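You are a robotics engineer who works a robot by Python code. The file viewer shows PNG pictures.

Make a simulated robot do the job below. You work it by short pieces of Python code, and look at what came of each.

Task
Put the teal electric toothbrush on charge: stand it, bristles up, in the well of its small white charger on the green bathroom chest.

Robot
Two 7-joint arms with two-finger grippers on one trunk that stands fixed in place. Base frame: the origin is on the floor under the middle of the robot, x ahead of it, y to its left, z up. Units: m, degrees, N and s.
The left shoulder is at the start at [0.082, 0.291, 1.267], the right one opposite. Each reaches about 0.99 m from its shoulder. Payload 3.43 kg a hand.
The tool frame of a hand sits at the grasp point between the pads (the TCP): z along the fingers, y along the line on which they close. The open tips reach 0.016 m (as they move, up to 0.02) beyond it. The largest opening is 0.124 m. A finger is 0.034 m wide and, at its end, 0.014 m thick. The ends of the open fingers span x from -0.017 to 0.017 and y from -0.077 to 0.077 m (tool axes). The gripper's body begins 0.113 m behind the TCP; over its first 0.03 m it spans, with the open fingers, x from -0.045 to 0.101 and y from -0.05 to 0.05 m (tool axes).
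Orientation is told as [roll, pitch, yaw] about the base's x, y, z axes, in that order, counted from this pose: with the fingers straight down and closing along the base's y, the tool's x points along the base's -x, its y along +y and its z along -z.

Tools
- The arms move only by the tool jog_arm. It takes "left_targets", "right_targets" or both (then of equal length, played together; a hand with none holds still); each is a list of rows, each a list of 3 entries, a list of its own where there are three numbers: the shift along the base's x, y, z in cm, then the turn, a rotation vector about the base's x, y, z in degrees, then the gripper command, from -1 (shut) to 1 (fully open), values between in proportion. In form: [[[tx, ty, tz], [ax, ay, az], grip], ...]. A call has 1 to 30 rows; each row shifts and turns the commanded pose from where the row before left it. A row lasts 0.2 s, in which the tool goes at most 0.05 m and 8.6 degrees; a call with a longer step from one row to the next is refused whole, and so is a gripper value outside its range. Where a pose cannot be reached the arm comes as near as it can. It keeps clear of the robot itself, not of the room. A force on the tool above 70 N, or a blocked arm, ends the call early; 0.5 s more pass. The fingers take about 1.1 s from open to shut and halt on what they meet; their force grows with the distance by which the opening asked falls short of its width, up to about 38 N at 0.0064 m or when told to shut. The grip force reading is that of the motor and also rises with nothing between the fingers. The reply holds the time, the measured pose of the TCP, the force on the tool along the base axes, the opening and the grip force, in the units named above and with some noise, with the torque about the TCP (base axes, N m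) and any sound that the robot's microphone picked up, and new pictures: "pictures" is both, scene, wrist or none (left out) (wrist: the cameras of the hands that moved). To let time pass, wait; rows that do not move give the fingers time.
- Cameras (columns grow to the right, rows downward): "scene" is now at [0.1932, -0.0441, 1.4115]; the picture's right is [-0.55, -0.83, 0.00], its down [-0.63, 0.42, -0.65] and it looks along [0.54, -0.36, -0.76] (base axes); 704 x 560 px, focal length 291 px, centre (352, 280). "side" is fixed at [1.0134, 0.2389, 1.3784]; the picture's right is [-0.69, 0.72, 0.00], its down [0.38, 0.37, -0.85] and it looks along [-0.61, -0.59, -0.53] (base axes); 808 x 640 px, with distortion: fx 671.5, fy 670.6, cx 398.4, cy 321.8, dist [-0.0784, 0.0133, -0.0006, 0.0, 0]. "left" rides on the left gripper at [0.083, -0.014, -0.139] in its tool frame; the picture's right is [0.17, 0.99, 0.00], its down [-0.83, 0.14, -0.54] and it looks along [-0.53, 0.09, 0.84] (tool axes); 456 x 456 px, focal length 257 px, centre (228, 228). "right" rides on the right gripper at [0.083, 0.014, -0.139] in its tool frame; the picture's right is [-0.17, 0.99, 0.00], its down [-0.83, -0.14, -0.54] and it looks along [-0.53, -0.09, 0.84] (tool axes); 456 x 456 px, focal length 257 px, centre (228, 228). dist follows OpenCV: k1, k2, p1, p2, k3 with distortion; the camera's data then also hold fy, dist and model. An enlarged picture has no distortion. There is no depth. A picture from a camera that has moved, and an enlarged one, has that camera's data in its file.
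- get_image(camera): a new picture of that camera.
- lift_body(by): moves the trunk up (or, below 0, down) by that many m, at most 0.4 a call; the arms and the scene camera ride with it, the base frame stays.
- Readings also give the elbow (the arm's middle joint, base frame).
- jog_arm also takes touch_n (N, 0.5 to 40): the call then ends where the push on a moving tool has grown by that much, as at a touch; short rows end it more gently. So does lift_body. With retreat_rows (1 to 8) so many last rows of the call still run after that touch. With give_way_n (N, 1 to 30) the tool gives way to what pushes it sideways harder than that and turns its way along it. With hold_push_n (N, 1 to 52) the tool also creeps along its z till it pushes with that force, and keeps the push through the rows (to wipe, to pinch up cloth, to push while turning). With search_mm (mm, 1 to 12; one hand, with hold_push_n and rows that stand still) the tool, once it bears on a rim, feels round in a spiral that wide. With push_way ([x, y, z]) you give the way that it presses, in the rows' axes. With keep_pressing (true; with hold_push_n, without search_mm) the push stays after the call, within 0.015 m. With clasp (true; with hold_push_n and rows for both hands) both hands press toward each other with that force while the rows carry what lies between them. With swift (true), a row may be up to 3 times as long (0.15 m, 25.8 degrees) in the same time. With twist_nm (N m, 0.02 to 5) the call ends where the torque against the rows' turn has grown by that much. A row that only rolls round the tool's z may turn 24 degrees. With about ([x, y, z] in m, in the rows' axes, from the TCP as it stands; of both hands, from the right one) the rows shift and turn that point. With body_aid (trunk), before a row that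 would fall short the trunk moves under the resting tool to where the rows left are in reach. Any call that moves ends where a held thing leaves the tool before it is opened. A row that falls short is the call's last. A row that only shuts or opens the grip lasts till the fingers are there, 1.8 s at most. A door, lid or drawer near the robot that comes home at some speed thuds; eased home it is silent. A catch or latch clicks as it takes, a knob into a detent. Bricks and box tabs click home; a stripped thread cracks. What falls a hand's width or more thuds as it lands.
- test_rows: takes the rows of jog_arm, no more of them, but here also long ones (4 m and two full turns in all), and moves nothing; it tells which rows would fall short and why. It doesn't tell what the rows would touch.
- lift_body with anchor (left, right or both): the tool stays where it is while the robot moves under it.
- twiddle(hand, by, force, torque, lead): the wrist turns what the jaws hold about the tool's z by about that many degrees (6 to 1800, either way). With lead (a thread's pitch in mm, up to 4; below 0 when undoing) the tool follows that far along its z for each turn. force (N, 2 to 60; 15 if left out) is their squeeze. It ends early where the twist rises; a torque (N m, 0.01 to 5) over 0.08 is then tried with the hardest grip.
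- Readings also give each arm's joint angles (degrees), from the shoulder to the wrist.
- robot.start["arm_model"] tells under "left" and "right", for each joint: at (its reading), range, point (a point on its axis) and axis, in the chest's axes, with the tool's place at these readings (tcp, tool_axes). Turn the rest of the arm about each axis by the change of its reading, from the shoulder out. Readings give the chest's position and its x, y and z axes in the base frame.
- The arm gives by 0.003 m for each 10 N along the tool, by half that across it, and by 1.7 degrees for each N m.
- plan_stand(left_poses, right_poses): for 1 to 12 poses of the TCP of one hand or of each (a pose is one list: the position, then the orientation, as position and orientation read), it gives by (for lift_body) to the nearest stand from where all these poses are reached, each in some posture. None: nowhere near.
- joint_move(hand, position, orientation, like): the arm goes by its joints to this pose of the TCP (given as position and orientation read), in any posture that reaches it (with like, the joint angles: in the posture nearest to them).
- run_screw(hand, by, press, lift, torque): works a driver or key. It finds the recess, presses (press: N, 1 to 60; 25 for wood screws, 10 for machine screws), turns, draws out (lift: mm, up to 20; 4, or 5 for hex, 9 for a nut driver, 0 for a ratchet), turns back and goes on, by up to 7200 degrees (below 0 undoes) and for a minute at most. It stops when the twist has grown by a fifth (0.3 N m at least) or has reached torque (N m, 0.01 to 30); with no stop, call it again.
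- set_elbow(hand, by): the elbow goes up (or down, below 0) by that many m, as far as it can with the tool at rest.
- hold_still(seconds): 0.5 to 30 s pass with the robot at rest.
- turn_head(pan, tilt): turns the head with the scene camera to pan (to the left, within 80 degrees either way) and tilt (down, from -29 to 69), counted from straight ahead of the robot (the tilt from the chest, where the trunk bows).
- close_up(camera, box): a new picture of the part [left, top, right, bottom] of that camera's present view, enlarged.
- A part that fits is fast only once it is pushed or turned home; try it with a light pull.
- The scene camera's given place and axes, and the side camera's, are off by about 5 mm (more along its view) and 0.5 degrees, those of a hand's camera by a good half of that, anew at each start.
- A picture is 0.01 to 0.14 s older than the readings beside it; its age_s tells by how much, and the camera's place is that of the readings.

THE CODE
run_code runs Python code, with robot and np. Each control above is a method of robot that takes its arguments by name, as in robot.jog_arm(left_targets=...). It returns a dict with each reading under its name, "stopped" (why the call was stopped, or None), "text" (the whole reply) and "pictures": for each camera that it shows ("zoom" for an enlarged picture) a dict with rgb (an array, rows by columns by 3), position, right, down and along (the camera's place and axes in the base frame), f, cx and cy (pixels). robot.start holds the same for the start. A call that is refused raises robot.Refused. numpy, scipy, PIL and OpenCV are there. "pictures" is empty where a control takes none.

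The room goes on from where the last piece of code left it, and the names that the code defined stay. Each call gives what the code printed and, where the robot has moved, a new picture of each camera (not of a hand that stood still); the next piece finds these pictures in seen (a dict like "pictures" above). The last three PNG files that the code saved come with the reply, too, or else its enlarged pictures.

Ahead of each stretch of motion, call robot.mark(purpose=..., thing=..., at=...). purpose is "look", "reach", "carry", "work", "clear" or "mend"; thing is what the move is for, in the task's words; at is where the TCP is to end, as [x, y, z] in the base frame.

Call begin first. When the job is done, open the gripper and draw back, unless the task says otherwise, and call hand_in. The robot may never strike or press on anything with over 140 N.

Request:
begin()

```text
The code runs in /workdir/runs/start0.
time_s: 0.0
left_position: [0.4324, 0.0422, 1.1483]
left_orientation: [0.0, 0.1, 0.0]
left_contact_force: [0.1, 0.3, 0.0]
left_wrist_torque: [0.0, -0.03, 0.0]
left_finger_gap: 0.124
left_grasp_force: 0.0
left_joint angles: [152.4, 10.2, -91.0, 111.0, -82.2, 32.0, -167.2]
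left_elbow: [0.4065, 0.3283, 1.4754]
right_position: [0.5376, -0.4641, 1.0769]
right_orientation: [0.0, -0.1, 0.0]
right_contact_force: [-0.3, -0.6, -0.8]
right_wrist_torque: [-0.03, 0.02, 0.0]
right_finger_gap: 0.1239
right_grasp_force: 0.1
right_joint angles: [-8.9, 133.1, 32.9, 102.8, -68.4, 28.4, 134.2]
right_elbow: [0.2755, -0.5634, 1.4671]
trunk travel left (down, up): [-0.423, 0.167]
chest position: [0.065, 0.0006, 1.2767]
chest axes: [[0.8709, 0.0002, -0.4915], [-0.0002, 1.0, 0.0], [0.4915, 0.0001, 0.8709]]
head pan, tilt: [-33.6, 49.5]
at 0 s; pictures: scene, right, left, side
```

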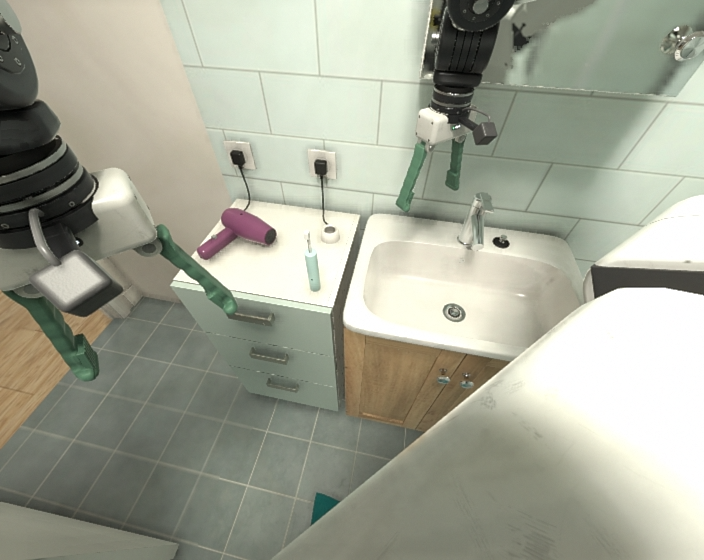

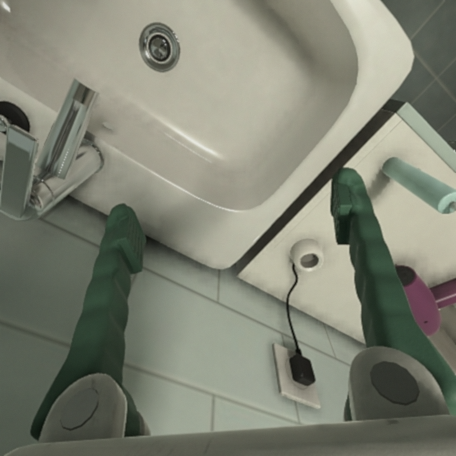

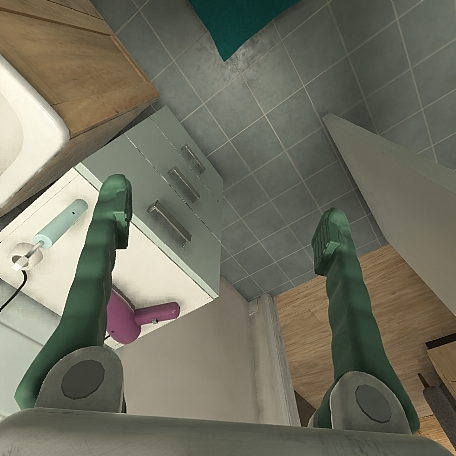

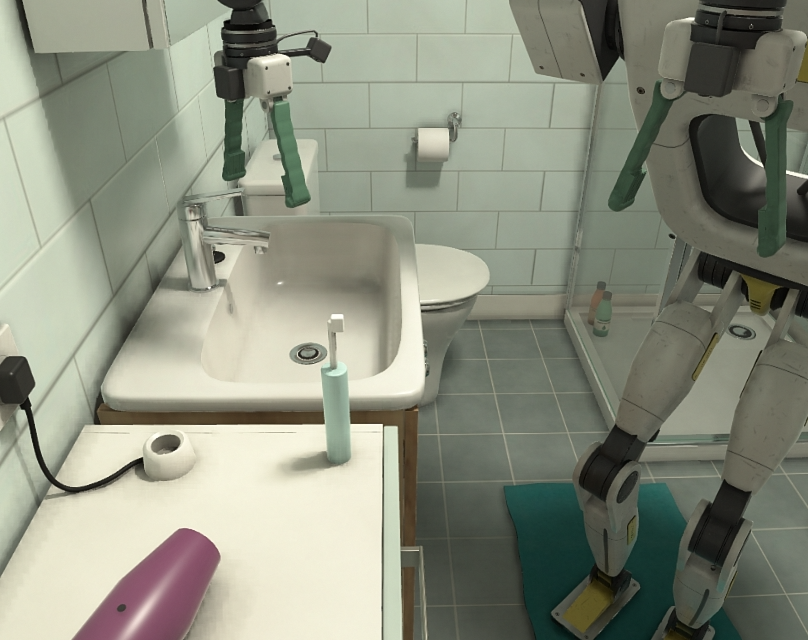

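```python
from PIL import Image
S=robot.start
print(S.keys())
for k,v in S['pictures'].items():
    print(k,{a:(b if a!='rgb' else b.shape) for a,b in v.items()})
z1=robot.close_up(camera='side',box=[270,300,410,480])['pictures']['zoom']
z2=robot.close_up(camera='side',box=[110,400,230,500])['pictures']['zoom']
z3=robot.close_up(camera='scene',box=[275,210,375,305])['pictures']['zoom']
for z in (z1,z2,z3): print({a:(b if a!='rgb' else b.shape) for a,b in z.items()})
print(S['arm_model'])
```

```text
dict_keys(['stopped', 'text', 'time_s', 'left_position', 'left_orientation', 'left_contact_force', 'left_wrist_torque', 'left_finger_gap', 'left_grasp_force', 'left_joint angles', 'left_elbow', 'right_position', 'right_orientation', 'right_contact_force', 'right_wrist_torque', 'right_finger_gap', 'right_grasp_force', 'right_joint angles', 'right_elbow', 'trunk travel left (down, up)', 'chest position', 'chest axes', 'head pan, tilt', 'pictures', 'arm_model'])
scene {'position': array([ 0.1932, -0.0441,  1.4115]), 'right': array([-0.5527, -0.8334,  0.    ]), 'down': array([-0.6334,  0.42  , -0.6499]), 'along': array([ 0.5416, -0.3592, -0.76  ]), 'f': 291.1, 'cx': 352.0, 'cy': 280.0, 'age_s': 0.044, 'rgb': (560, 704, 3)}
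right {'position': array([ 0.4534, -0.4496,  1.2177]), 'right': array([1.661e-01, 9.861e-01, 1.000e-04]), 'down': array([ 0.8303, -0.1399,  0.5395]), 'along': array([ 0.532 , -0.0895, -0.842 ]), 'f': 257.1, 'cx': 228.0, 'cy': 228.0, 'age_s': 0.055, 'rgb': (456, 456, 3)}
left {'position': array([0.3483, 0.0275, 1.2879]), 'right': array([-1.666e-01,  9.860e-01, -1.000e-04]), 'down': array([0.8298, 0.1403, 0.54  ]), 'along': array([ 0.5325,  0.0898, -0.8417]), 'f': 257.1, 'cx': 228.0, 'cy': 228.0, 'age_s': 0.026, 'rgb': (456, 456, 3)}
side {'position': array([1.0134, 0.2389, 1.3784]), 'right': array([-0.6945,  0.7194,  0.    ]), 'down': array([ 0.3819,  0.3687, -0.8475]), 'along': array([-0.6097, -0.5886, -0.5308]), 'f': 671.5, 'cx': 398.4, 'cy': 321.8, 'fy': 670.6, 'dist': array([-0.0784,  0.0133, -0.0006,  0.    ,  0.    ]), 'model': 'radial', 'age_s': 0.048, 'rgb': (640, 808, 3)}
{'position': array([1.0134, 0.2389, 1.3784]), 'right': array([-0.6945,  0.7194,  0.    ]), 'down': array([ 0.3819,  0.3687, -0.8475]), 'along': array([-0.6097, -0.5886, -0.5308]), 'f': 2372.5, 'cx': 611.9, 'cy': 77.1, 'age_s': 0.048, 'rgb': (641, 808, 3)}
{'position': array([1.0134, 0.2389, 1.3784]), 'right': array([-0.6945,  0.7194,  0.    ]), 'down': array([ 0.3819,  0.3687, -0.8475]), 'along': array([-0.6097, -0.5886, -0.5308]), 'f': 4166.1, 'cx': 1842.6, 'cy': -489.2, 'age_s': 0.048, 'rgb': (641, 808, 3)}
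{'position': array([ 0.1932, -0.0441,  1.4115]), 'right': array([-0.5527, -0.8334,  0.    ]), 'down': array([-0.6334,  0.42  , -0.6499]), 'along': array([ 0.5416, -0.3592, -0.76  ]), 'f': 1716.1, 'cx': 511.2, 'cy': 412.6, 'age_s': 0.044, 'rgb': (560, 704, 3)}
{'left': {'at': [152.43, 10.24, -90.95, 111.04, -82.21, 32.01, -167.2], 'range': [[-66.0, 170.0], [-23.0, 147.0], [-147.0, 147.0], [2.0, 144.0], [-84.0, 84.0], [-115.0, 115.0], [-172.0, 172.0]], 'point': [[0.02, 0.216, 0.0], [0.02, 0.291, 0.0], [0.0726, 0.3115, 0.1007], [0.1984, 0.3278, 0.3405], [0.1931, 0.0517, 0.3207], [0.2627, 0.0423, 0.2818], [0.2897, 0.0423, 0.2339]], 'axis': [[0.0, -1.0, 0.0], [-0.8864, 0.0, 0.4629], [-0.4555, -0.1777, -0.8723], [0.8849, 0.0164, -0.4655], [-0.46, 0.1874, -0.8679], [0.1923, 0.9753, 0.1086], [-0.4912, -0.0001, 0.871]], 'slides': [False, False, False, False, False, False, False], 'tcp': [0.383, 0.0424, 0.0684], 'tool_axes': [[-0.871, -0.0007, -0.4912], [-0.0006, 1.0, -0.0002], [0.4912, 0.0001, -0.871]]}, 'right': {'at': [-8.89, 133.1, 32.85, 102.76, -68.43, 28.44, 134.23], 'range': [[-66.0, 170.0], [-23.0, 147.0], [-147.0, 147.0], [2.0, 144.0], [-84.0, 84.0], [-115.0, 115.0], [-172.0, 172.0]], 'point': [[0.02, -0.2161, 0.0], [0.02, -0.291, 0.0], [0.0322, -0.3753, 0.0779], [0.0892, -0.56, 0.2682], [0.3314, -0.4365, 0.3203], [0.3893, -0.464, 0.2719], [0.4163, -0.464, 0.224]], 'axis': [[0.0, -1.0, 0.0], [-0.988, 0.0, 0.1545], [0.1056, -0.7302, 0.6751], [-0.4412, 0.574, 0.6898], [0.2998, -0.6302, 0.7162], [0.6244, 0.6972, 0.3522], [0.4915, -0.0002, -0.8709]], 'slides': [False, False, False, False, False, False, False], 'tcp': [0.5097, -0.464, 0.0586], 'tool_axes': [[-0.8709, 0.0004, -0.4915], [0.0005, 1.0, 0.0], [0.4915, -0.0002, -0.8709]]}}
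at 0 s; pictures: 002_zoom.png, 003_zoom.png, 004_zoom.png
```

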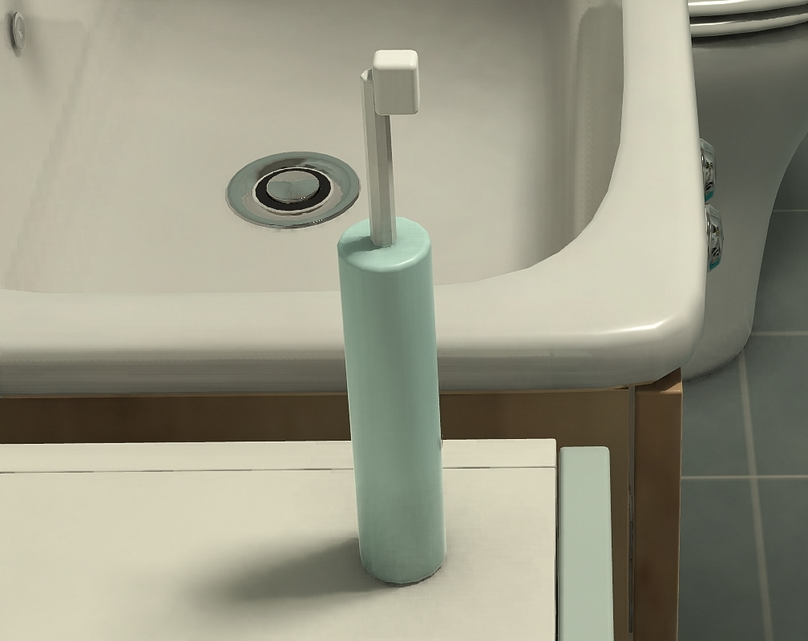

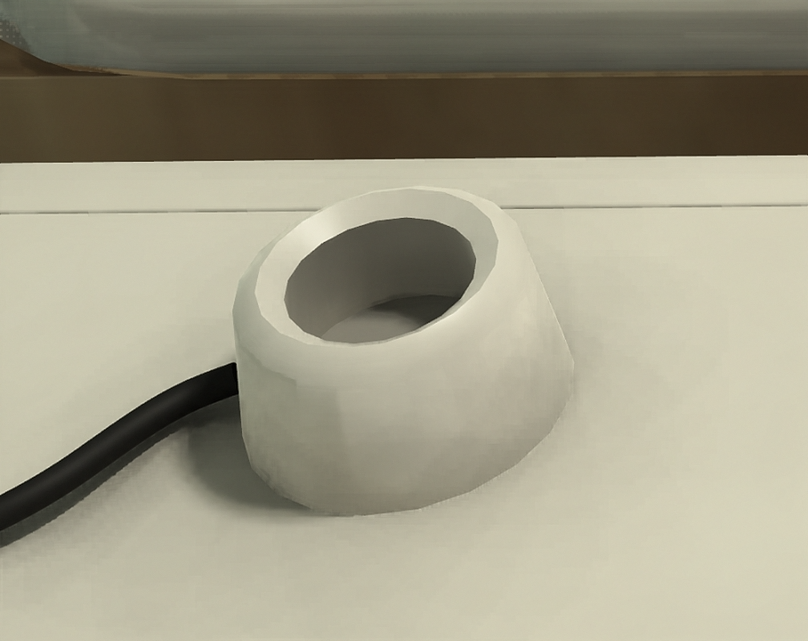

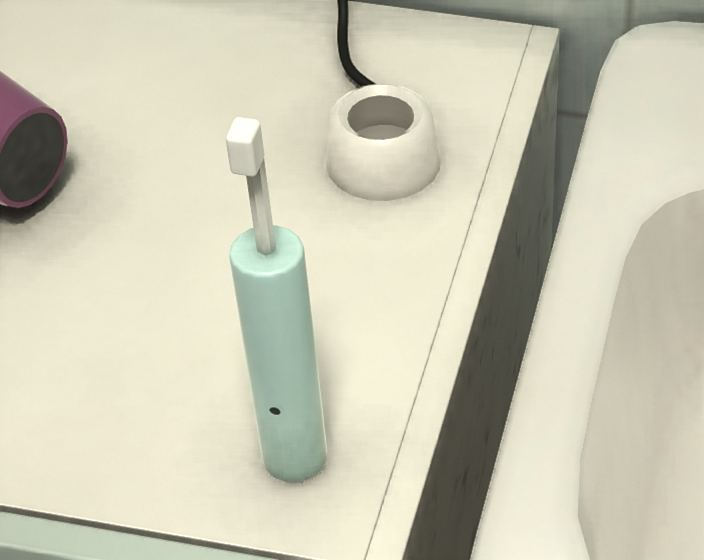

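```python
z4=robot.close_up(camera='right',box=[267,216,347,296])['pictures']['zoom']
z5=robot.close_up(camera='right',box=[366,140,456,230])['pictures']['zoom']
z6=robot.close_up(camera='left',box=[0,185,100,285])['pictures']['zoom']
for z in (z4,z5,z6): print({a:(b if a!='rgb' else b.shape) for a,b in z.items()})
```

```text
{'position': array([ 0.4534, -0.4496,  1.2177]), 'right': array([1.661e-01, 9.861e-01, 1.000e-04]), 'down': array([ 0.8303, -0.1399,  0.5395]), 'along': array([ 0.532 , -0.0895, -0.842 ]), 'f': 1465.6, 'cx': -222.3, 'cy': 68.4, 'age_s': 0.055, 'rgb': (456, 456, 3)}
{'position': array([ 0.4534, -0.4496,  1.2177]), 'right': array([1.661e-01, 9.861e-01, 1.000e-04]), 'down': array([ 0.8303, -0.1399,  0.5395]), 'along': array([ 0.532 , -0.0895, -0.842 ]), 'f': 1302.8, 'cx': -699.2, 'cy': 445.9, 'age_s': 0.055, 'rgb': (456, 456, 3)}
{'position': array([0.3483, 0.0275, 1.2879]), 'right': array([-1.666e-01,  9.860e-01, -1.000e-04]), 'down': array([0.8298, 0.1403, 0.54  ]), 'along': array([ 0.5325,  0.0898, -0.8417]), 'f': 1172.5, 'cx': 1039.7, 'cy': 196.1, 'age_s': 0.026, 'rgb': (456, 456, 3)}
at 0 s; pictures: 005_zoom.png, 006_zoom.png, 007_zoom.png
```

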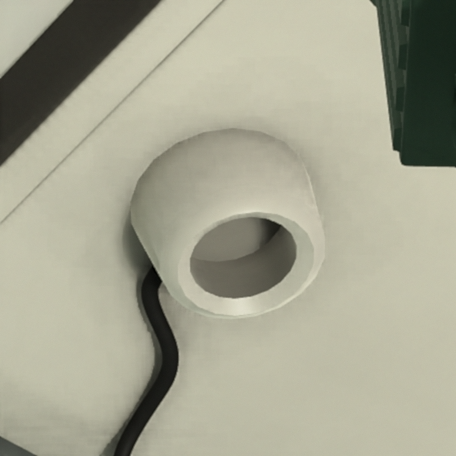

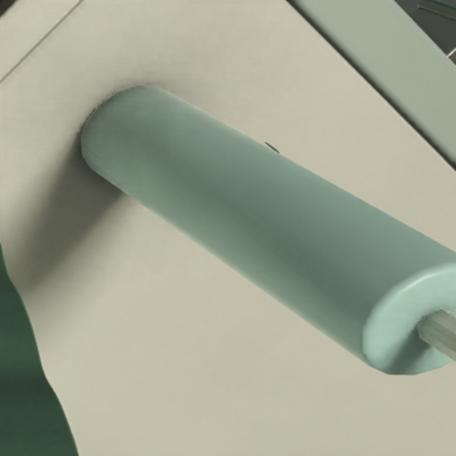

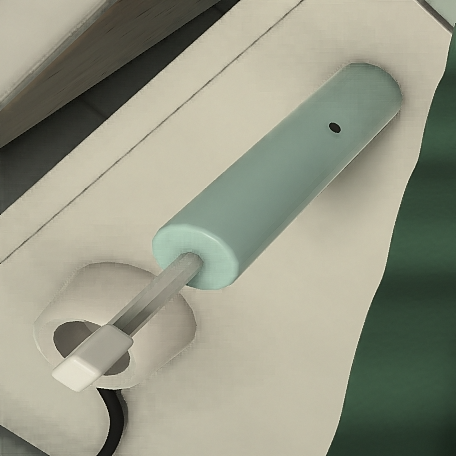

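```python
def ray(c,u,v):
    x=(u-c['cx'])/c['f']; y=(v-c['cy'])/c.get('fy',c['f'])
    if 'dist' in c:
        import cv2
        K=np.array([[c['f'],0,c['cx']],[0,c['fy'],c['cy']],[0,0,1]])
        x,y=cv2.undistortPoints(np.array([[[u,v]]],float),K,np.array(c['dist'])).ravel()
    d=np.array(c['along'])+x*np.array(c['right'])+y*np.array(c['down'])
    return np.array(c['position']),d/np.linalg.norm(d)
def tri(obs,pr=True):
    A=np.zeros((3,3));b=np.zeros(3);rs=[ray(*o) for o in obs]
    for p,d in rs:
        M=np.eye(3)-np.outer(d,d);A+=M;b+=M@p
    X=np.linalg.solve(A,b)
    if pr: print(X.round(4),[ (1000*((np.eye(3)-np.outer(d,d))@(p-X))).round(1) for p,d in rs])
    return X
def onz(c,u,v,z):
    p,d=ray(c,u,v);return p+d*(z-p[2])/d[2]
def proj(c,X):
    X=np.array(X)-c['position'];z=X@c['along']
    return np.stack([c['cx']+c['f']*(X@c['right'])/z,c['cy']+c.get('fy',c['f'])*(X@c['down'])/z],-1)
print('handle top');Ht=tri([(z1,384,242),(z3,266,249),(z5,431,325),(z6,191,261)])
print('base');Hb=tri([(z1,402,555),(z3,295,459),(z5,132,133),(z6,366,94)])
print('well');W=tri([(z2,380,281),(z3,380.5,117),(z4,243,257),(z6,92,348)])
print('head');Hh=tri([(z1,396,82),(z3,245,147),(z6,93,358)])
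P=S['pictures']
print('corner front right');c1=tri([(z1,555,439),(P['right'],396,113),(P['left'],74,168)])
print('corner back right');c2=tri([(P['side'],85,425),(z3,559,29),(P['right'],238,276)])
for n,uv in dict(fl=(174,281),fr=(333,307),br=(360,215),bl=(237,199),dr_noz=(272,237),dr_back=(226,217),dr_h=(203,252)).items():
    print(n,onz(P['scene'],*uv,c2[2]).round(3))
print('plug');tri([(P['scene'],320,167),(P['side'],14,380),(P['right'],302,370)])
```

```text
handle top
[ 0.6348 -0.223   0.954 ] [array([ 2.8,  2. , -4.6]), array([ 1.7, -3.5,  3.1]), array([-4.4,  3.5,  0.1]), array([-0.1, -2. ,  1.4])]
base
[ 0.636  -0.2225  0.8261] [array([ 3.3,  2.7, -4.4]), array([ 2.3, -3.6,  2.9]), array([-5.7,  4. , -0.2]), array([ 0.1, -3.1,  1.8])]
well
[ 0.7841 -0.3562  0.8536] [array([ 2.6,  1.7, -3. ]), array([ 1.8, -2.8,  3.5]), array([-3.2,  3.9, -1.8]), array([-1.2, -2.8,  1.3])]
head
[ 0.6326 -0.2211  1.0087] [array([-0.9,  3. , -2.8]), array([ 1.2, -2.1,  2.3]), array([-0.3, -0.9,  0.5])]
corner front right
[ 0.557  -0.2264  0.8213] [array([ 3.3, -0.4, -2.3]), array([-5.1,  2.6,  0.2]), array([ 1.9, -2.2,  2.1])]
corner back right
[ 0.8279 -0.494   0.8226] [array([ 1.5,  0.5, -1.2]), array([ 1. , -3.5,  3.8]), array([-2.4,  3. , -2.6])]
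fl [0.871 0.073 0.823]
fr [ 0.566 -0.235  0.823]
br [ 0.833 -0.5    0.823]
bl [ 1.145 -0.193  0.823]
dr_noz [ 0.891 -0.215  0.823]
dr_back [ 1.066 -0.129  0.823]
dr_h [ 0.941 -0.021  0.823]
plug
[ 0.9032 -0.4014  0.9837] [array([ 0. , -3.2,  2.8]), array([ 0.8,  0.9, -1.6]), array([-0.9,  2.4, -1.2])]
at 0 s; pictures: none, as the robot has not moved
```

```python
a=robot.close_up(camera='side',box=[590,40,808,270])['pictures']['zoom']
b=robot.close_up(camera='scene',box=[380,60,520,220])['pictures']['zoom']
c=robot.close_up(camera='side',box=[0,0,340,270])['pictures']['zoom']
from scipy.spatial.transform import Rotation as Rot
R0=np.diag([-1.,1,-1])
def Rof(o): return Rot.from_euler('xyz',o,degrees=True).as_matrix()@R0
def row(p0,o0,p1,o1,g):
    rv=Rot.from_matrix(Rof(o1)@Rof(o0).T).as_rotvec(degrees=True)
    return [list(map(float,100*(np.array(p1)-p0))),list(map(float,rv)),g]
p0=np.array(S['right_position']);o0=S['right_orientation']
for pitch in (0,-30,-45,-60):
  for yaw in (-30,0,20):
    o=[0,pitch,yaw];zz=Rof(o)[:,2]
    g=np.array([0.635,-0.223,0.92]);pre=g-0.07*zz;up=g+[0,0,.05];ov=np.array([.784,-.356,.97]);dn=ov-[0,0,.04]
    r=robot.test_rows(right_targets=[row(p0,o0,pre,o,0),row(pre,o,g,o,0),row(g,o,up,o,0),row(up,o,ov,o,0),row(ov,o,dn,o,0)])
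    print(o,zz.round(2),r['text'])
```

```text
[0, 0, -30] [ 0.  0. -1.] right hand would fall short: row 1, 2, 3, 4, 5 (row 1: joint 2, 5 at its end (1 is at the shoulder); short by 0.069 m and 7.0 degrees; another posture of the arm reaches the last pose; with body_aid the robot looks for a place from which the rows are in reach)
[0, 0, 0] [ 0.  0. -1.] right hand would fall short: row 1, 2, 3, 4, 5 (row 1: joint 2, 5 at its end (1 is at the shoulder); short by 0.069 m and 0.0 degrees; another posture of the arm reaches the last pose; with body_aid the robot looks for a place from which the rows are in reach)
[0, 0, 20] [ 0.  0. -1.] right hand would fall short: row 1, 2, 3, 4, 5 (row 1: joint 2, 5 at its end (1 is at the shoulder); short by 0.069 m and 5.0 degrees; another posture of the arm reaches the last pose; with body_aid the robot looks for a place from which the rows are in reach)
[0, -30, -30] [ 0.43 -0.25 -0.87] right hand would fall short: row 1, 2, 3, 4, 5 (row 1: joint 5, 7 at its end (1 is at the shoulder); short by 0.144 m and 21.0 degrees; another posture of the arm reaches the last pose; with body_aid the robot looks for a place from which the rows are in reach)
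[0, -30, 0] [ 0.5   0.   -0.87] every row is in reach
[0, -30, 20] [ 0.47  0.17 -0.87] every row is in reach
[0, -45, -30] [ 0.61 -0.35 -0.71] right hand would fall short: row 1, 2, 3, 4, 5 (row 1: joint 5, 7 at its end (1 is at the shoulder); short by 0.169 m and 31.0 degrees; another posture of the arm reaches the last pose; with body_aid the robot looks for a place from which the rows are in reach)
[0, -45, 0] [ 0.71  0.   -0.71] right hand would fall short: row 1 (row 1: joint 5, 7 at its end (1 is at the shoulder); short by 0.051 m and 8.0 degrees; another posture of the arm reaches the last pose; with body_aid the robot looks for a place from which the rows are in reach)
[0, -45, 20] [ 0.66  0.24 -0.71] every row is in reach
[0, -60, -30] [ 0.75 -0.43 -0.5 ] right hand would fall short: row 1, 2, 3, 4, 5 (row 1: joint 5, 7 at its end (1 is at the shoulder); short by 0.189 m and 41.0 degrees; another posture of the arm reaches the last pose; with body_aid the robot looks for a place from which the rows are in reach)
[0, -60, 0] [ 0.87  0.   -0.5 ] right hand would fall short: row 1, 2 (row 1: joint 5, 7 at its end (1 is at the shoulder); short by 0.079 m and 18.0 degrees; another posture of the arm reaches the last pose; with body_aid the robot looks for a place from which the rows are in reach)
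[0, -60, 20] [ 0.81  0.3  -0.5 ] every row is in reach
at 0 s; pictures: scene, side, 008_zoom.png, 009_zoom.png, 010_zoom.png
```

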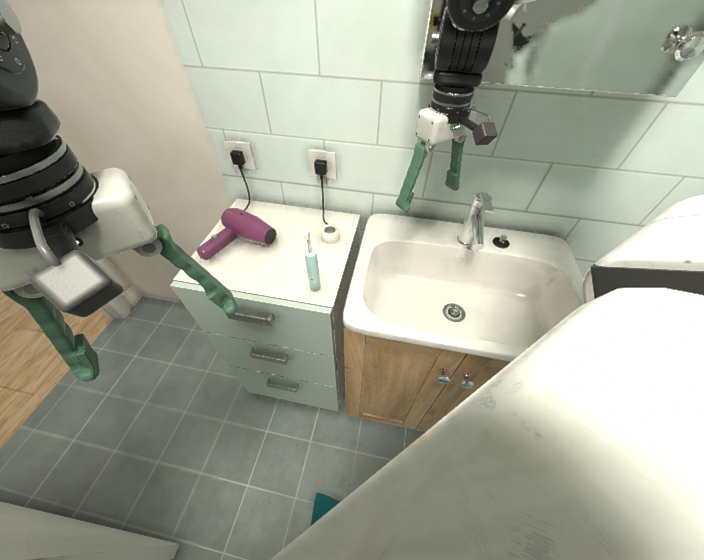

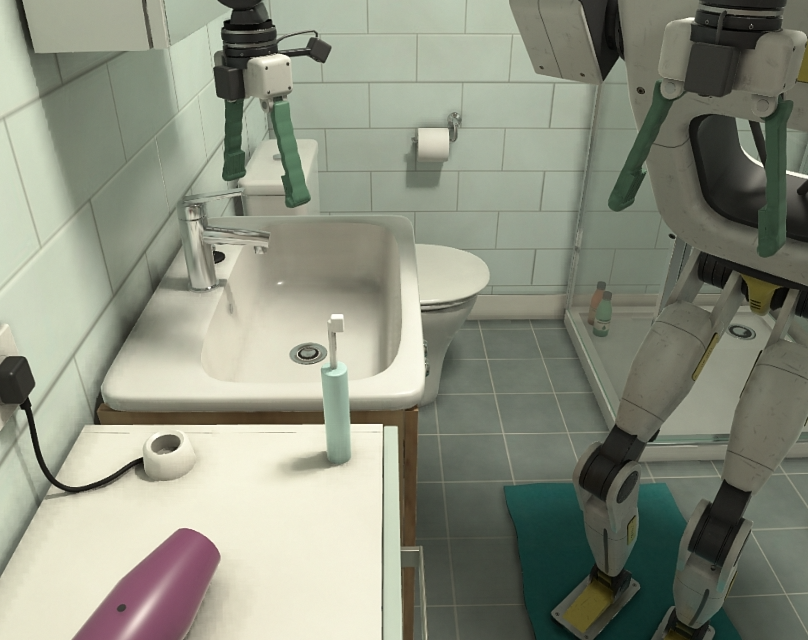

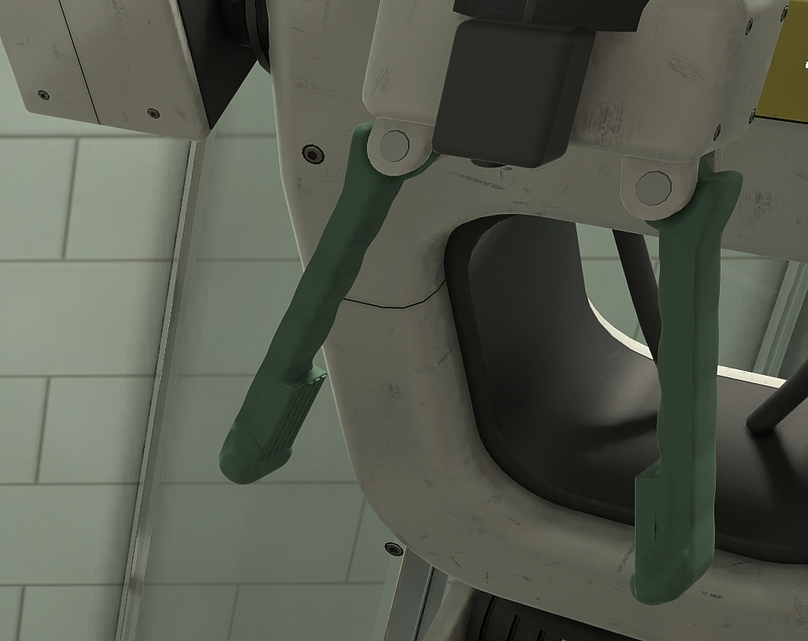

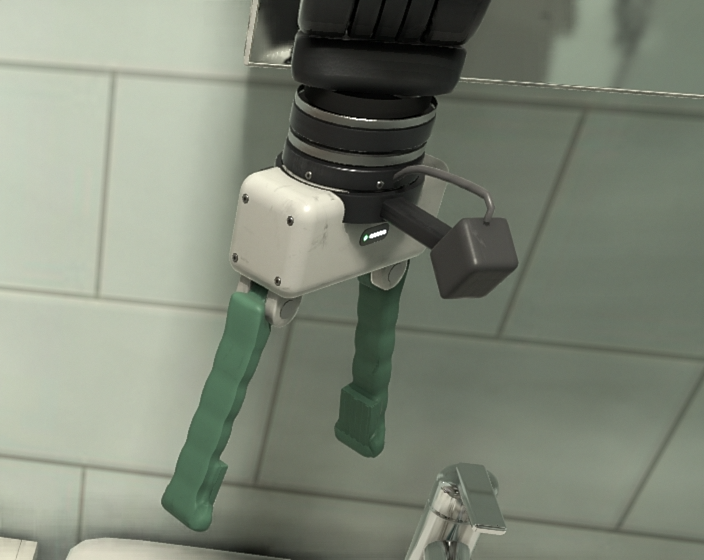

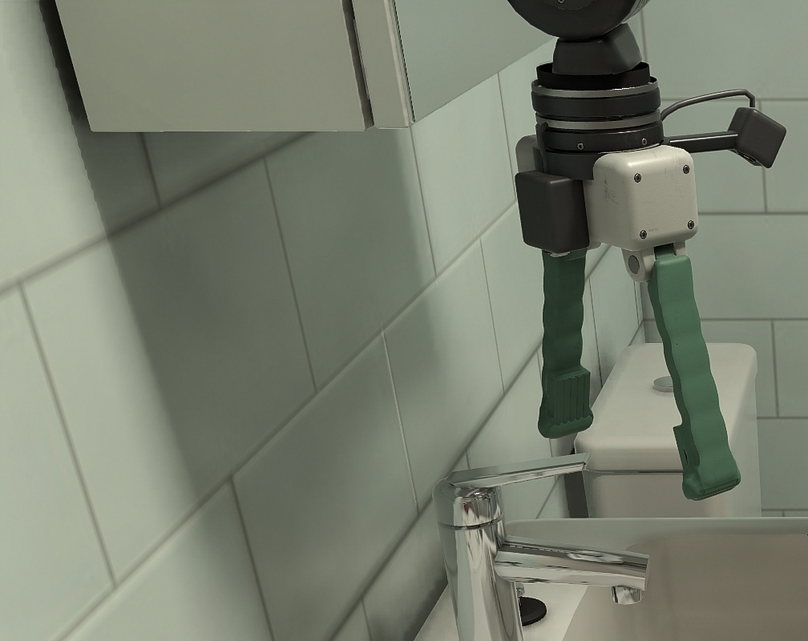

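```python
cab=tri([(c,411,124),(b,246,66)])
nn=np.array([0.70,-0.714,0]);tt=np.array([0.714,0.70,0])
print('cab n,t,z',cab@nn,cab@tt,cab[2])
print('tap');tri([(c,586,462),(b,465,468)])
M=S['arm_model']['right']
def fk(q,cp=S['chest position'],ca=S['chest axes']):
    Rc=np.array(ca).T;cp=np.array(cp)
    R=np.eye(3);t=np.zeros(3);pts=[]
    for i in range(7):
        p=np.array(M['point'][i]);ax=np.array(M['axis'][i]);ax/=np.linalg.norm(ax)
        pts.append(cp+Rc@(R@p+t))
        Ri=Rot.from_rotvec(ax*np.radians(q[i]-M['at'][i])).as_matrix()
        t=t+R@(p-Ri@p);R=R@Ri
    return cp+Rc@(R@np.array(M['tcp'])+t),Rc@R@np.array(M['tool_axes']).T,np.array(pts)
print(fk(M['at']))
from scipy.optimize import least_squares
lo,hi=np.array(M['range']).T
def ik(p,R,q0):
    def f(q):
        pp,RR,_=fk(q)
        return np.r_[(pp-p)*1000,Rot.from_matrix(RR@R.T).as_rotvec()*300,(q-q0)*0.03]
    return least_squares(f,np.clip(q0,lo+.1,hi-.1),bounds=(lo,hi)).x
from scipy.spatial.transform import Slerp
for o in ([0,-45,20],[0,-60,20],[0,-60,35],[0,-70,30]):
    zz=Rof(o)[:,2]
    g=np.array([0.635,-0.223,0.92]);pre=g-0.07*zz;up=g+[0,0,.05];ov=np.array([.784,-.356,.97]);dn=ov-[0,0,.04]
    q=np.array(M['at'])
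    sl=Slerp([0,1],Rot.from_matrix([Rof(o0),Rof(o)]))
    for s in np.linspace(0,1,9)[1:]:
        q=ik(p0+(pre-p0)*s,sl(s).as_matrix(),q)
    print(o)
    for p in (pre,g,ov,dn):
        q=ik(p,Rof(o),q);pts=fk(q)[2]
        print(q.round(0),'elbow',pts[3].round(2),'n',(pts[3]@nn).round(2),'wrist',pts[5].round(2),'n',(pts[5]@nn).round(2))
```

```text
[ 0.6323 -0.4794  1.2514] [array([ 0. , -0.1,  0.4]), array([-0. ,  0.1, -0.4])]
cab n,t,z 0.7849142053016764 0.11588394211415755 1.2513511252177854
tap
[ 0.5004 -0.5869  1.0325] [array([ -2.6,   7.9, -14.2]), array([ 2.6, -7.9, 14.2])]
(array([ 0.53779243, -0.4632922 ,  1.07721719]), array([[-1.00003914e+00,  2.35450000e-04,  4.00000000e-08],
       [ 1.76670000e-04,  1.00000010e+00, -1.88790000e-04],
       [-3.97224476e-18, -2.45750000e-04, -1.00003906e+00]]), array([[ 0.08246122, -0.215496  ,  1.26687   ],
       [ 0.0824762 , -0.290396  ,  1.26687   ],
       [ 0.13140589, -0.37468577,  1.32871681],
       [ 0.27461658, -0.55935534,  1.46643358],
       [ 0.51113101, -0.43580169,  1.39276617],
       [ 0.53777302, -0.46329495,  1.32215676],
       [ 0.53774447, -0.46329434,  1.26717015]]))
[0, -45, 20]
[-36. 132.  42. 131. -26. -40. 132.] elbow [ 0.34 -0.56  1.36] n 0.64 wrist [ 0.43 -0.3   1.14] n 0.51
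[-44. 138.  43. 120. -18. -38. 127.] elbow [ 0.38 -0.53  1.33] n 0.64 wrist [ 0.47 -0.28  1.09] n 0.53
[-41. 135.  42.  90. -16.  -6. 116.] elbow [ 0.36 -0.55  1.34] n 0.64 wrist [ 0.62 -0.42  1.14] n 0.73
[-46. 136.  42.  88. -12.  -7. 115.] elbow [ 0.37 -0.54  1.32] n 0.65 wrist [ 0.62 -0.42  1.1 ] n 0.73
[0, -60, 20]
[-57. 121.  42. 133.  22. -50.  82.] elbow [ 0.3  -0.61  1.26] n 0.65 wrist [ 0.38 -0.32  1.08] n 0.49
[-60. 130.  45. 121.  18. -47.  91.] elbow [ 0.35 -0.57  1.25] n 0.65 wrist [ 0.44 -0.3   1.04] n 0.52
[-50. 127.  47.  95.   2. -16. 104.] elbow [ 0.33 -0.58  1.29] n 0.65 wrist [ 0.58 -0.43  1.09] n 0.72
[-55. 129.  47.  91.   7. -16. 102.] elbow [ 0.34 -0.58  1.27] n 0.65 wrist [ 0.58 -0.43  1.05] n 0.72
[0, -60, 35]
[-48. 115.  37. 127.  13. -24.  82.] elbow [ 0.26 -0.63  1.28] n 0.64 wrist [ 0.41 -0.38  1.08] n 0.56
[-55. 127.  41. 117.  16. -25.  86.] elbow [ 0.33 -0.59  1.26] n 0.65 wrist [ 0.46 -0.34  1.04] n 0.57
[-50. 128.  43.  86.   8.   6.  97.] elbow [ 0.33 -0.58  1.29] n 0.65 wrist [ 0.61 -0.48  1.09] n 0.77
[-55. 129.  44.  82.  12.   6.  97.] elbow [ 0.34 -0.57  1.27] n 0.65 wrist [ 0.61 -0.48  1.05] n 0.77
[0, -70, 30]
[-64. 117.  38. 126.  40. -27.  65.] elbow [ 0.27 -0.62  1.23] n 0.64 wrist [ 0.38 -0.37  1.03] n 0.53
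[-66. 127.  42. 116.  38. -29.  74.] elbow [ 0.33 -0.58  1.22] n 0.65 wrist [ 0.44 -0.34  1.  ] n 0.55
[-56. 126.  44.  88.  22.  -3.  95.] elbow [ 0.33 -0.59  1.26] n 0.65 wrist [ 0.58 -0.47  1.05] n 0.75
[-62. 128.  45.  83.  26.  -2.  95.] elbow [ 0.34 -0.58  1.24] n 0.65 wrist [ 0.58 -0.47  1.01] n 0.75
at 0 s; pictures: none, as the robot has not moved
```

```python
print('tap tip');tri([(c,586,462),(b,490,505)])
print('sink back-left corner');tri([(P['side'],103,392),(P['scene'],371,215),(P['right'],226,266)])
print('sink front-left corner');tri([(P['side'],419,391),(P['scene'],348,321),(P['right'],408,55)])
def ease(n):
    s=np.linspace(0,1,n+1)[1:];return 0.35*s+0.65*(s*s*(3-2*s))
def bez(pts,s):
    pts=[np.array(p,float) for p in pts]
    while len(pts)>1: pts=[(1-s)*a_+s*b_ for a_,b_ in zip(pts[:-1],pts[1:])]
    return pts[0]
def path_rows(pts,Ra,Rb,n,g0,g1):
    sl=Slerp([0,1],Rot.from_matrix([Ra,Rb]));rows=[];pp=np.array(pts[0],float);Rp=Ra
    for s in ease(n):
        s=min(s,1.0);p=bez(pts,s);R=sl(s).as_matrix()
        rows.append([[float(x) for x in 100*(p-pp)],[float(x) for x in Rot.from_matrix(R@Rp.T).as_rotvec(degrees=True)],float(g0+(g1-g0)*s)])
        pp=p;Rp=R
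    return rows
oG=[0,-50,20];RG=Rof(oG);zz=RG[:,2]
g=np.array([0.636,-0.223,0.921]);pre=g-0.07*zz
rows=path_rows([p0,pre-0.06*zz,pre],Rof(o0),RG,12,1,0.3)
print(np.array([r[0]+r[1]+[r[2]] for r in rows]).round(2))
print(robot.test_rows(right_targets=rows)['text'])
```

```text
tap tip
[ 0.4846 -0.6067  1.0154] [array([-1.6,  4.3, -7.4]), array([ 1.6, -4.3,  7.4])]
sink back-left corner
[ 0.7873 -0.5115  0.8403] [array([ 2.8, -2. ,  1.6]), array([ 3. , -0.8,  3.8]), array([-5.8,  2.8, -5.4])]
sink front-left corner
[ 0.491  -0.2311  0.8393] [array([ 1.4,  4.7, -5.4]), array([ 8. , -4.9,  6. ]), array([-9.5,  0.2, -0.6])]
[[ 0.05  1.7  -0.6   0.37 -2.07  0.79  0.97]
 [ 0.1   2.49 -0.9   0.56 -3.19  1.21  0.93]
 [ 0.17  2.95 -1.11  0.72 -4.08  1.55  0.87]
 [ 0.27  3.11 -1.24  0.84 -4.75  1.8   0.8 ]
 [ 0.37  3.   -1.28  0.92 -5.19  1.97  0.73]
 [ 0.48  2.67 -1.26  0.95 -5.42  2.05  0.65]
 [ 0.57  2.21 -1.18  0.95 -5.42  2.05  0.57]
 [ 0.64  1.69 -1.05  0.92 -5.19  1.97  0.5 ]
 [ 0.66  1.17 -0.9   0.84 -4.75  1.8   0.43]
 [ 0.62  0.73 -0.72  0.72 -4.08  1.55  0.37]
 [ 0.52  0.39 -0.53  0.56 -3.19  1.21  0.33]
 [ 0.36  0.17 -0.33  0.37 -2.07  0.79  0.3 ]]
every row is in reach
at 0 s; pictures: scene, side
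```

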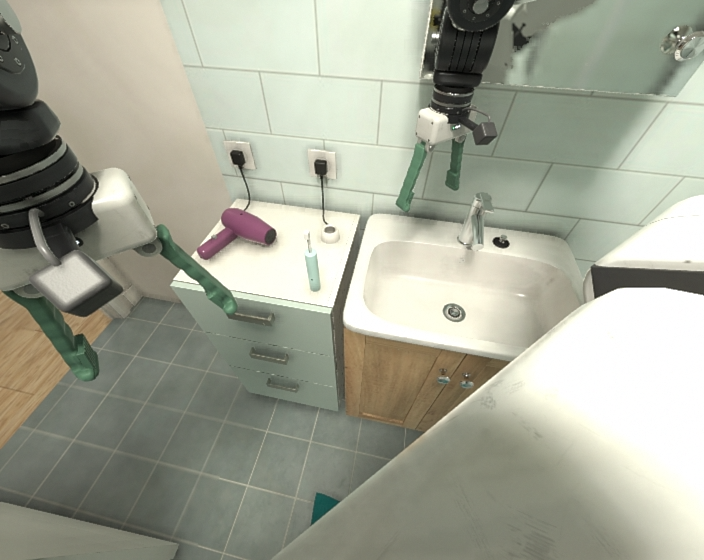

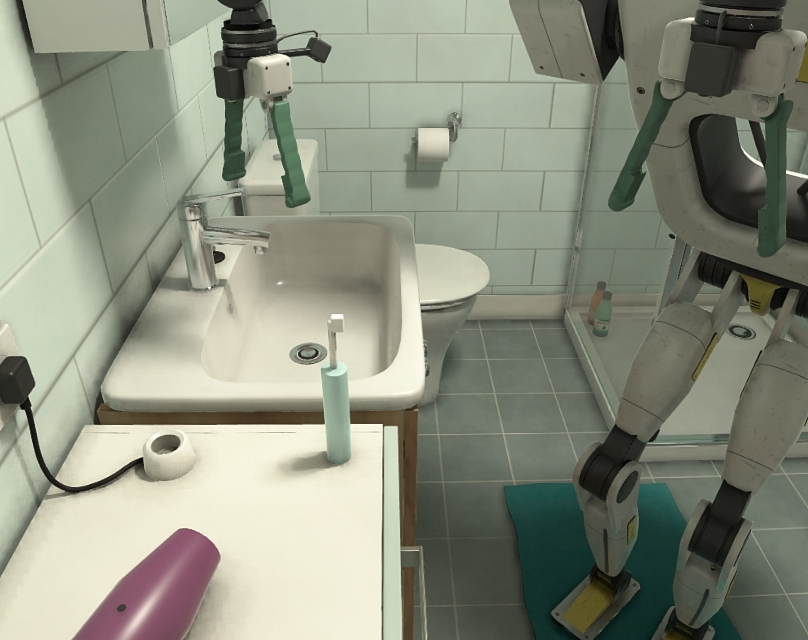

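```python
robot.mark(purpose='reach',thing='teal electric toothbrush',at=[float(x) for x in g])
r=robot.jog_arm(right_targets=rows)
print(r['text'])
cmd=pre.copy()
```

```text
time_s: 2.9
left_position: [0.4325, 0.0422, 1.1483]
left_orientation: [0.0, 0.1, 0.0]
left_contact_force: [0.2, 0.2, -0.3]
left_wrist_torque: [0.01, 0.01, 0.0]
left_finger_gap: 0.124
left_grasp_force: 0.1
left_joint angles: [152.6, 10.3, -90.9, 111.0, -82.3, 32.1, -167.2]
left_elbow: [0.4078, 0.3287, 1.4751]
right_position: [0.5858, -0.2414, 0.9676]
right_orientation: [-0.3, -49.7, 19.9]
right_contact_force: [-0.5, -0.7, -0.6]
right_wrist_torque: [-0.01, 0.0, 0.0]
right_finger_gap: 0.0808
right_grasp_force: 0.1
right_joint angles: [-40.8, 127.9, 43.3, 132.6, -17.1, -45.9, 121.1]
right_elbow: [0.3279, -0.5822, 1.3288]
right joints allow a turn about the tool's z of: [50.0, -290.0]
trunk travel left (down, up): [-0.423, 0.167]
chest position: [0.0646, -0.0001, 1.2772]
chest axes: [[0.8704, -0.0001, -0.4924], [0.0, 1.0, -0.0001], [0.4924, 0.0, 0.8704]]
head pan, tilt: [-33.6, 49.5]
at 3 s; pictures: scene, right, side
```

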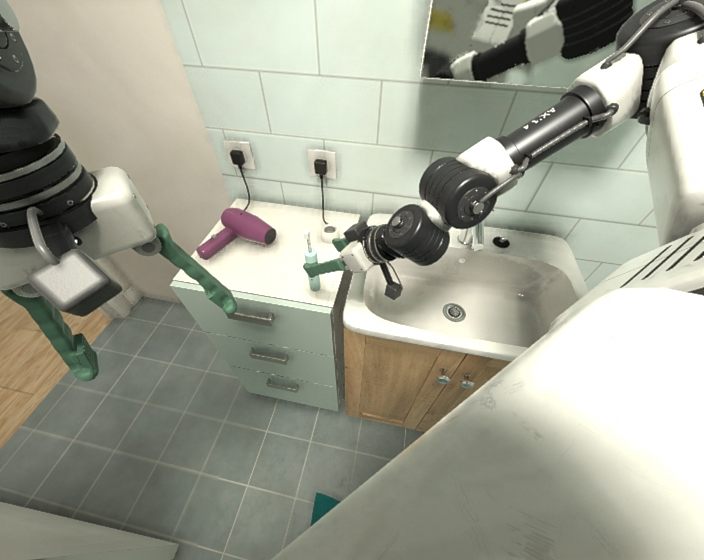

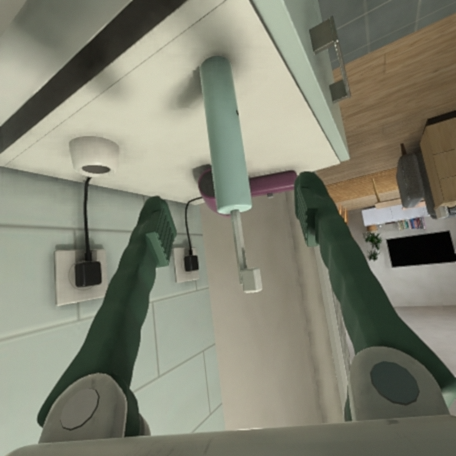

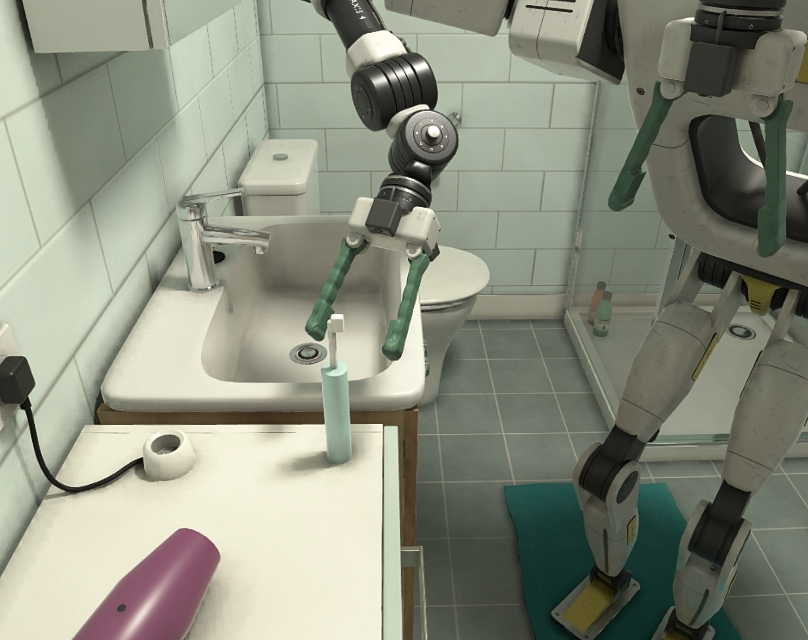

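```python
P1=dict(seen);r1=r
w1=robot.close_up(camera='right',box=[130,45,330,275])['pictures']['zoom']
w2=robot.close_up(camera='right',box=[55,118,135,198])['pictures']['zoom']
s1=robot.close_up(camera='side',box=[280,220,450,380])['pictures']['zoom']
for z in (w1,w2,s1): print({a_:(b_ if a_!='rgb' else b_.shape) for a_,b_ in z.items()})
pT=np.array(r['right_position']);RT=Rof(r['right_orientation'])
for cam in (w1,s1):
    print('pred top',proj(cam,Ht),'base',proj(cam,Hb),'tcp',proj(cam,pT),'pads',proj(cam,pT+0.0404*RT[:,1]),proj(cam,pT-0.0404*RT[:,1]))
print('well',proj(w2,W))
```

```text
{'position': array([ 0.4304, -0.2819,  0.9929]), 'right': array([-0.2336,  0.9644,  0.1242]), 'down': array([ 0.1623, -0.0873,  0.9829]), 'along': array([ 0.9587,  0.2497, -0.1361]), 'f': 509.8, 'cx': 224.0, 'cy': 362.8, 'age_s': 0.05, 'rgb': (456, 456, 3)}
{'position': array([ 0.4304, -0.2819,  0.9929]), 'right': array([-0.2336,  0.9644,  0.1242]), 'down': array([ 0.1623, -0.0873,  0.9829]), 'along': array([ 0.9587,  0.2497, -0.1361]), 'f': 1465.6, 'cx': 986.1, 'cy': 627.0, 'age_s': 0.05, 'rgb': (456, 456, 3)}
{'position': array([1.0134, 0.2389, 1.3784]), 'right': array([-0.6945,  0.7194,  0.    ]), 'down': array([ 0.3819,  0.3687, -0.8475]), 'along': array([-0.6097, -0.5886, -0.5308]), 'f': 2678.5, 'cx': 537.8, 'cy': 408.1, 'age_s': 0.044, 'rgb': (641, 808, 3)}
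pred top [234.05696737 338.6292535 ] base [199.1850239   67.84121802] tcp [222.79088148 352.82092998] pads [350.51244001 334.44571917] [100.48416456 370.41711133]
pred top [282.68335104 573.12457093] base [302.5903961  926.50095582] tcp [366.98853471 435.41720921] pads [495.70241946 467.9972292 ] [242.93107964 404.01582331]
well [245.42484161 311.90703658]
at 3 s; pictures: 028_zoom.png, 029_zoom.png, 030_zoom.png
```

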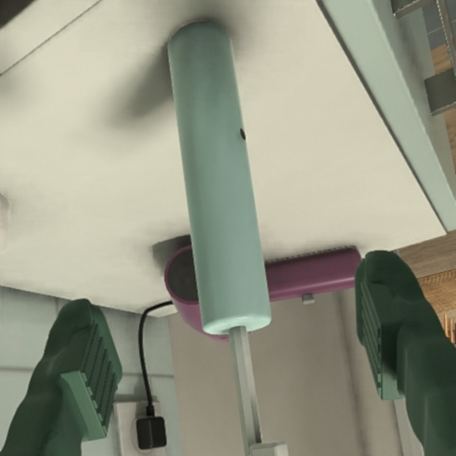

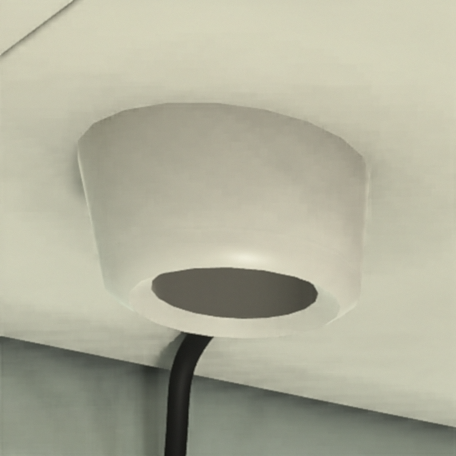

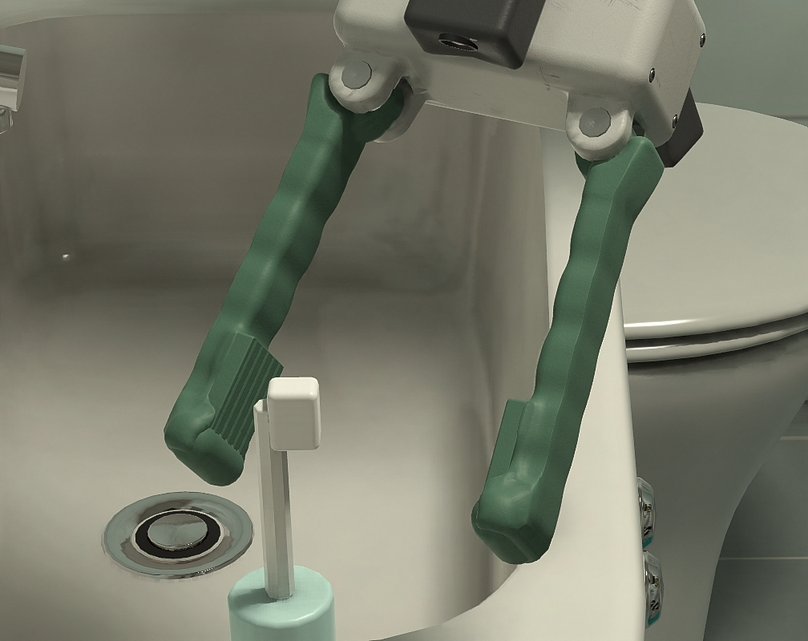

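```python
poseR0=(p0,Rof(o0));poseL0=(np.array(S['left_position']),Rof(S['left_orientation']));poseR1=(pT,RT)
OBS=[('side',z1,'top',384,243),('scene',z3,'top',266,249),('right',z5,'top',431,325),('left',z6,'top',191,261),('right',w1,'top',237,328),
('side',z1,'base',402,553),('scene',z3,'base',295,458),('right',z5,'base',132,133),('left',z6,'base',366,94),('right',w1,'base',199,43),
('side',z2,'well',380.5,281),('scene',z3,'well',380.5,117),('right',z4,'well',243.5,257.5),('left',z6,'well',92,348),('right',w2,'well',234.5,293),
('side',z1,'c1',555,439),('right',P['right'],'c1',396,113),('left',P['left'],'c1',74,168),
('side',P['side'],'c2',85,425),('scene',z3,'c2',559,29),('right',P['right'],'c2',238,276),
('side',c,'cab',411,124),('scene',b,'cab',246,66),
('scene',z3,'led',274.5,411),('left',z6,'led',335,128),('right',w1,'led',243.5,134),('right',z5,'led',272,148),('side',z1,'led',441,444),
('side',s1,(poseR1,-1,-1),356,75),('side',s1,(poseR1,-1,1),594,122),('side',a,(poseL0,-1,-1),394,145),('side',a,(poseL0,-1,1),654,187),('side',c,(poseR0,-1,1),635,265),
('scene',b,(poseR0,1,1),286,310),('scene',b,(poseR0,1,-1),395,273),('right',P['right'],(poseR0,1,1),395,383),('right',P['right'],(poseR0,1,-1),79,409),
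('left',P['left'],(poseL0,1,-1),83,378),('left',P['left'],(poseL0,1,1),372,403)]
CN=['side','scene','right','left']
def adj(cam,e):
    B=np.array([cam['right'],cam['down'],cam['along']]).T
    B2=B@Rot.from_rotvec(e[3:]).as_matrix()
    d=dict(cam);d['position']=cam['position']+B@e[:3];d['right'],d['down'],d['along']=B2.T;return d
def bundle(OBS,init):
    names=list(init)
    def unpack(x): return {n:x[6*i:6*i+6] for i,n in enumerate(CN)},x[24:27],{n:x[27+3*i:30+3*i] for i,n in enumerate(names)}
    def f(x):
        E,pin,pts=unpack(x);res=[]
        for cn,cam,n,u,v in OBS:
            X=pts[n] if isinstance(n,str) else n[0][0]+n[0][1]@(pin*[n[1],n[2],1])
            p,d=ray(adj(cam,E[cn]),u,v)
            sg=0.0015 if (isinstance(n,str) and n in('c1','c2','cab','base')) else 0.0007
            res+=list(np.cross(X-p,d)/sg)
        for cn in CN:
            k=1 if cn in('side','scene') else .6
            res+=list(E[cn]/(k*np.array([.004,.004,.007,.007,.007,.007])))
        res+=list((pts['top']-pts['base'])[:2]/0.0003)
        res.append((pts['c1'][2]-pts['c2'][2])/.0005);res.append((pts['base'][2]-.002-pts['c2'][2])/.001)
        return np.array(res)
    x0=np.r_[np.zeros(24),[.015,.035,-.105],np.concatenate([init[n] for n in names])]
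    s=least_squares(f,x0,x_scale=1e-3);print('cost',s.cost,len(s.fun));return unpack(s.x)
E,pin,pts=bundle(OBS,dict(top=Ht,base=Hb,well=W,c1=c1,c2=c2,cab=cab,led=Hb+[0,0,.05]))
for k in E: print(k,(E[k][:3]*1000).round(1),np.degrees(E[k][3:]).round(2))
print(pin,{k:v.round(4) for k,v in pts.items()})
print('brush rel. goal (tool axes)',RG.T@(np.r_[pts['top'][:2],g[2]]-g))
zw=pts['well'][2]
print('well dia',np.linalg.norm(onz(adj(z3,E['scene']),347.5,117,zw)-onz(adj(z3,E['scene']),413.5,117,zw)))
print('brush dia',np.linalg.norm(onz(adj(z1,E['side']),338,247,pts['top'][2]-.002)-onz(adj(z1,E['side']),431,247,pts['top'][2]-.002)))
```

```text
cost 12.29684879627405 145
side [-0.1  0.1  4.9] [ 0.26 -0.   -0.09]
scene [ -1.1   2.1 -10.3] [-0.36  0.13 -0.29]
right [-2.2  1.2  7.2] [-0.15  0.    0.26]
left [0.6 0.2 1. ] [ 0.18  0.18 -0.01]
[ 0.01274644  0.03825318 -0.10519155] {'top': array([ 0.6354, -0.2236,  0.9514]), 'base': array([ 0.6354, -0.2236,  0.8236]), 'well': array([ 0.7829, -0.3565,  0.8523]), 'c1': array([ 0.5578, -0.2281,  0.8218]), 'c2': array([ 0.8253, -0.4951,  0.8218]), 'cab': array([ 0.6317, -0.4789,  1.2526]), 'led': array([ 0.6251, -0.2127,  0.8715])}
brush rel. goal (tool axes) [ 0.0005002  -0.0003523  -0.00059612]
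well dia 0.03328666923379586
brush dia 0.028421530310392018
at 3 s; pictures: none, as the robot has not moved
```

```python
g=np.array([0.6362,-0.2234,0.918])
rows=path_rows([cmd,g],RG,RG,6,0.3,-0.1)+[[[0,0,0],[0,0,0],-1]]
robot.mark(purpose='reach',thing='teal electric toothbrush',at=[float(x) for x in g])
r=robot.jog_arm(right_targets=rows);print(r['text']);cmd=g.copy();r2=r
w3=robot.close_up(camera='right',box=[90,50,350,310])['pictures']['zoom']
s2=robot.close_up(camera='side',box=[270,300,410,480])['pictures']['zoom']
h2=robot.close_up(camera='scene',box=[275,210,375,305])['pictures']['zoom']
```

```text
time_s: 5.1
left_position: [0.4324, 0.0422, 1.1483]
left_orientation: [0.0, 0.1, 0.0]
left_contact_force: [-0.1, -0.5, -0.3]
left_wrist_torque: [0.0, 0.02, 0.01]
left_finger_gap: 0.124
left_grasp_force: 0.0
left_joint angles: [152.6, 10.3, -90.9, 111.0, -82.3, 32.1, -167.2]
left_elbow: [0.4078, 0.3287, 1.4751]
right_position: [0.6362, -0.2227, 0.9187]
right_orientation: [-0.2, -50.0, 20.2]
right_contact_force: [1.2, 0.5, -0.2]
right_wrist_torque: [0.03, 0.0, -0.05]
right_finger_gap: 0.0281
right_grasp_force: 37.6
right_joint angles: [-49.0, 134.8, 44.4, 120.8, -9.3, -43.2, 116.9]
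right_elbow: [0.3671, -0.5482, 1.3002]
right joints allow a turn about the tool's z of: [60.0, -290.0]
trunk travel left (down, up): [-0.423, 0.167]
chest position: [0.0645, -0.0002, 1.2771]
chest axes: [[0.8704, 0.0, -0.4924], [0.0, 1.0, 0.0], [0.4924, 0.0, 0.8704]]
head pan, tilt: [-33.6, 49.5]
at 5 s; pictures: scene, right, side, 032_zoom.png, 033_zoom.png, 034_zoom.png
```

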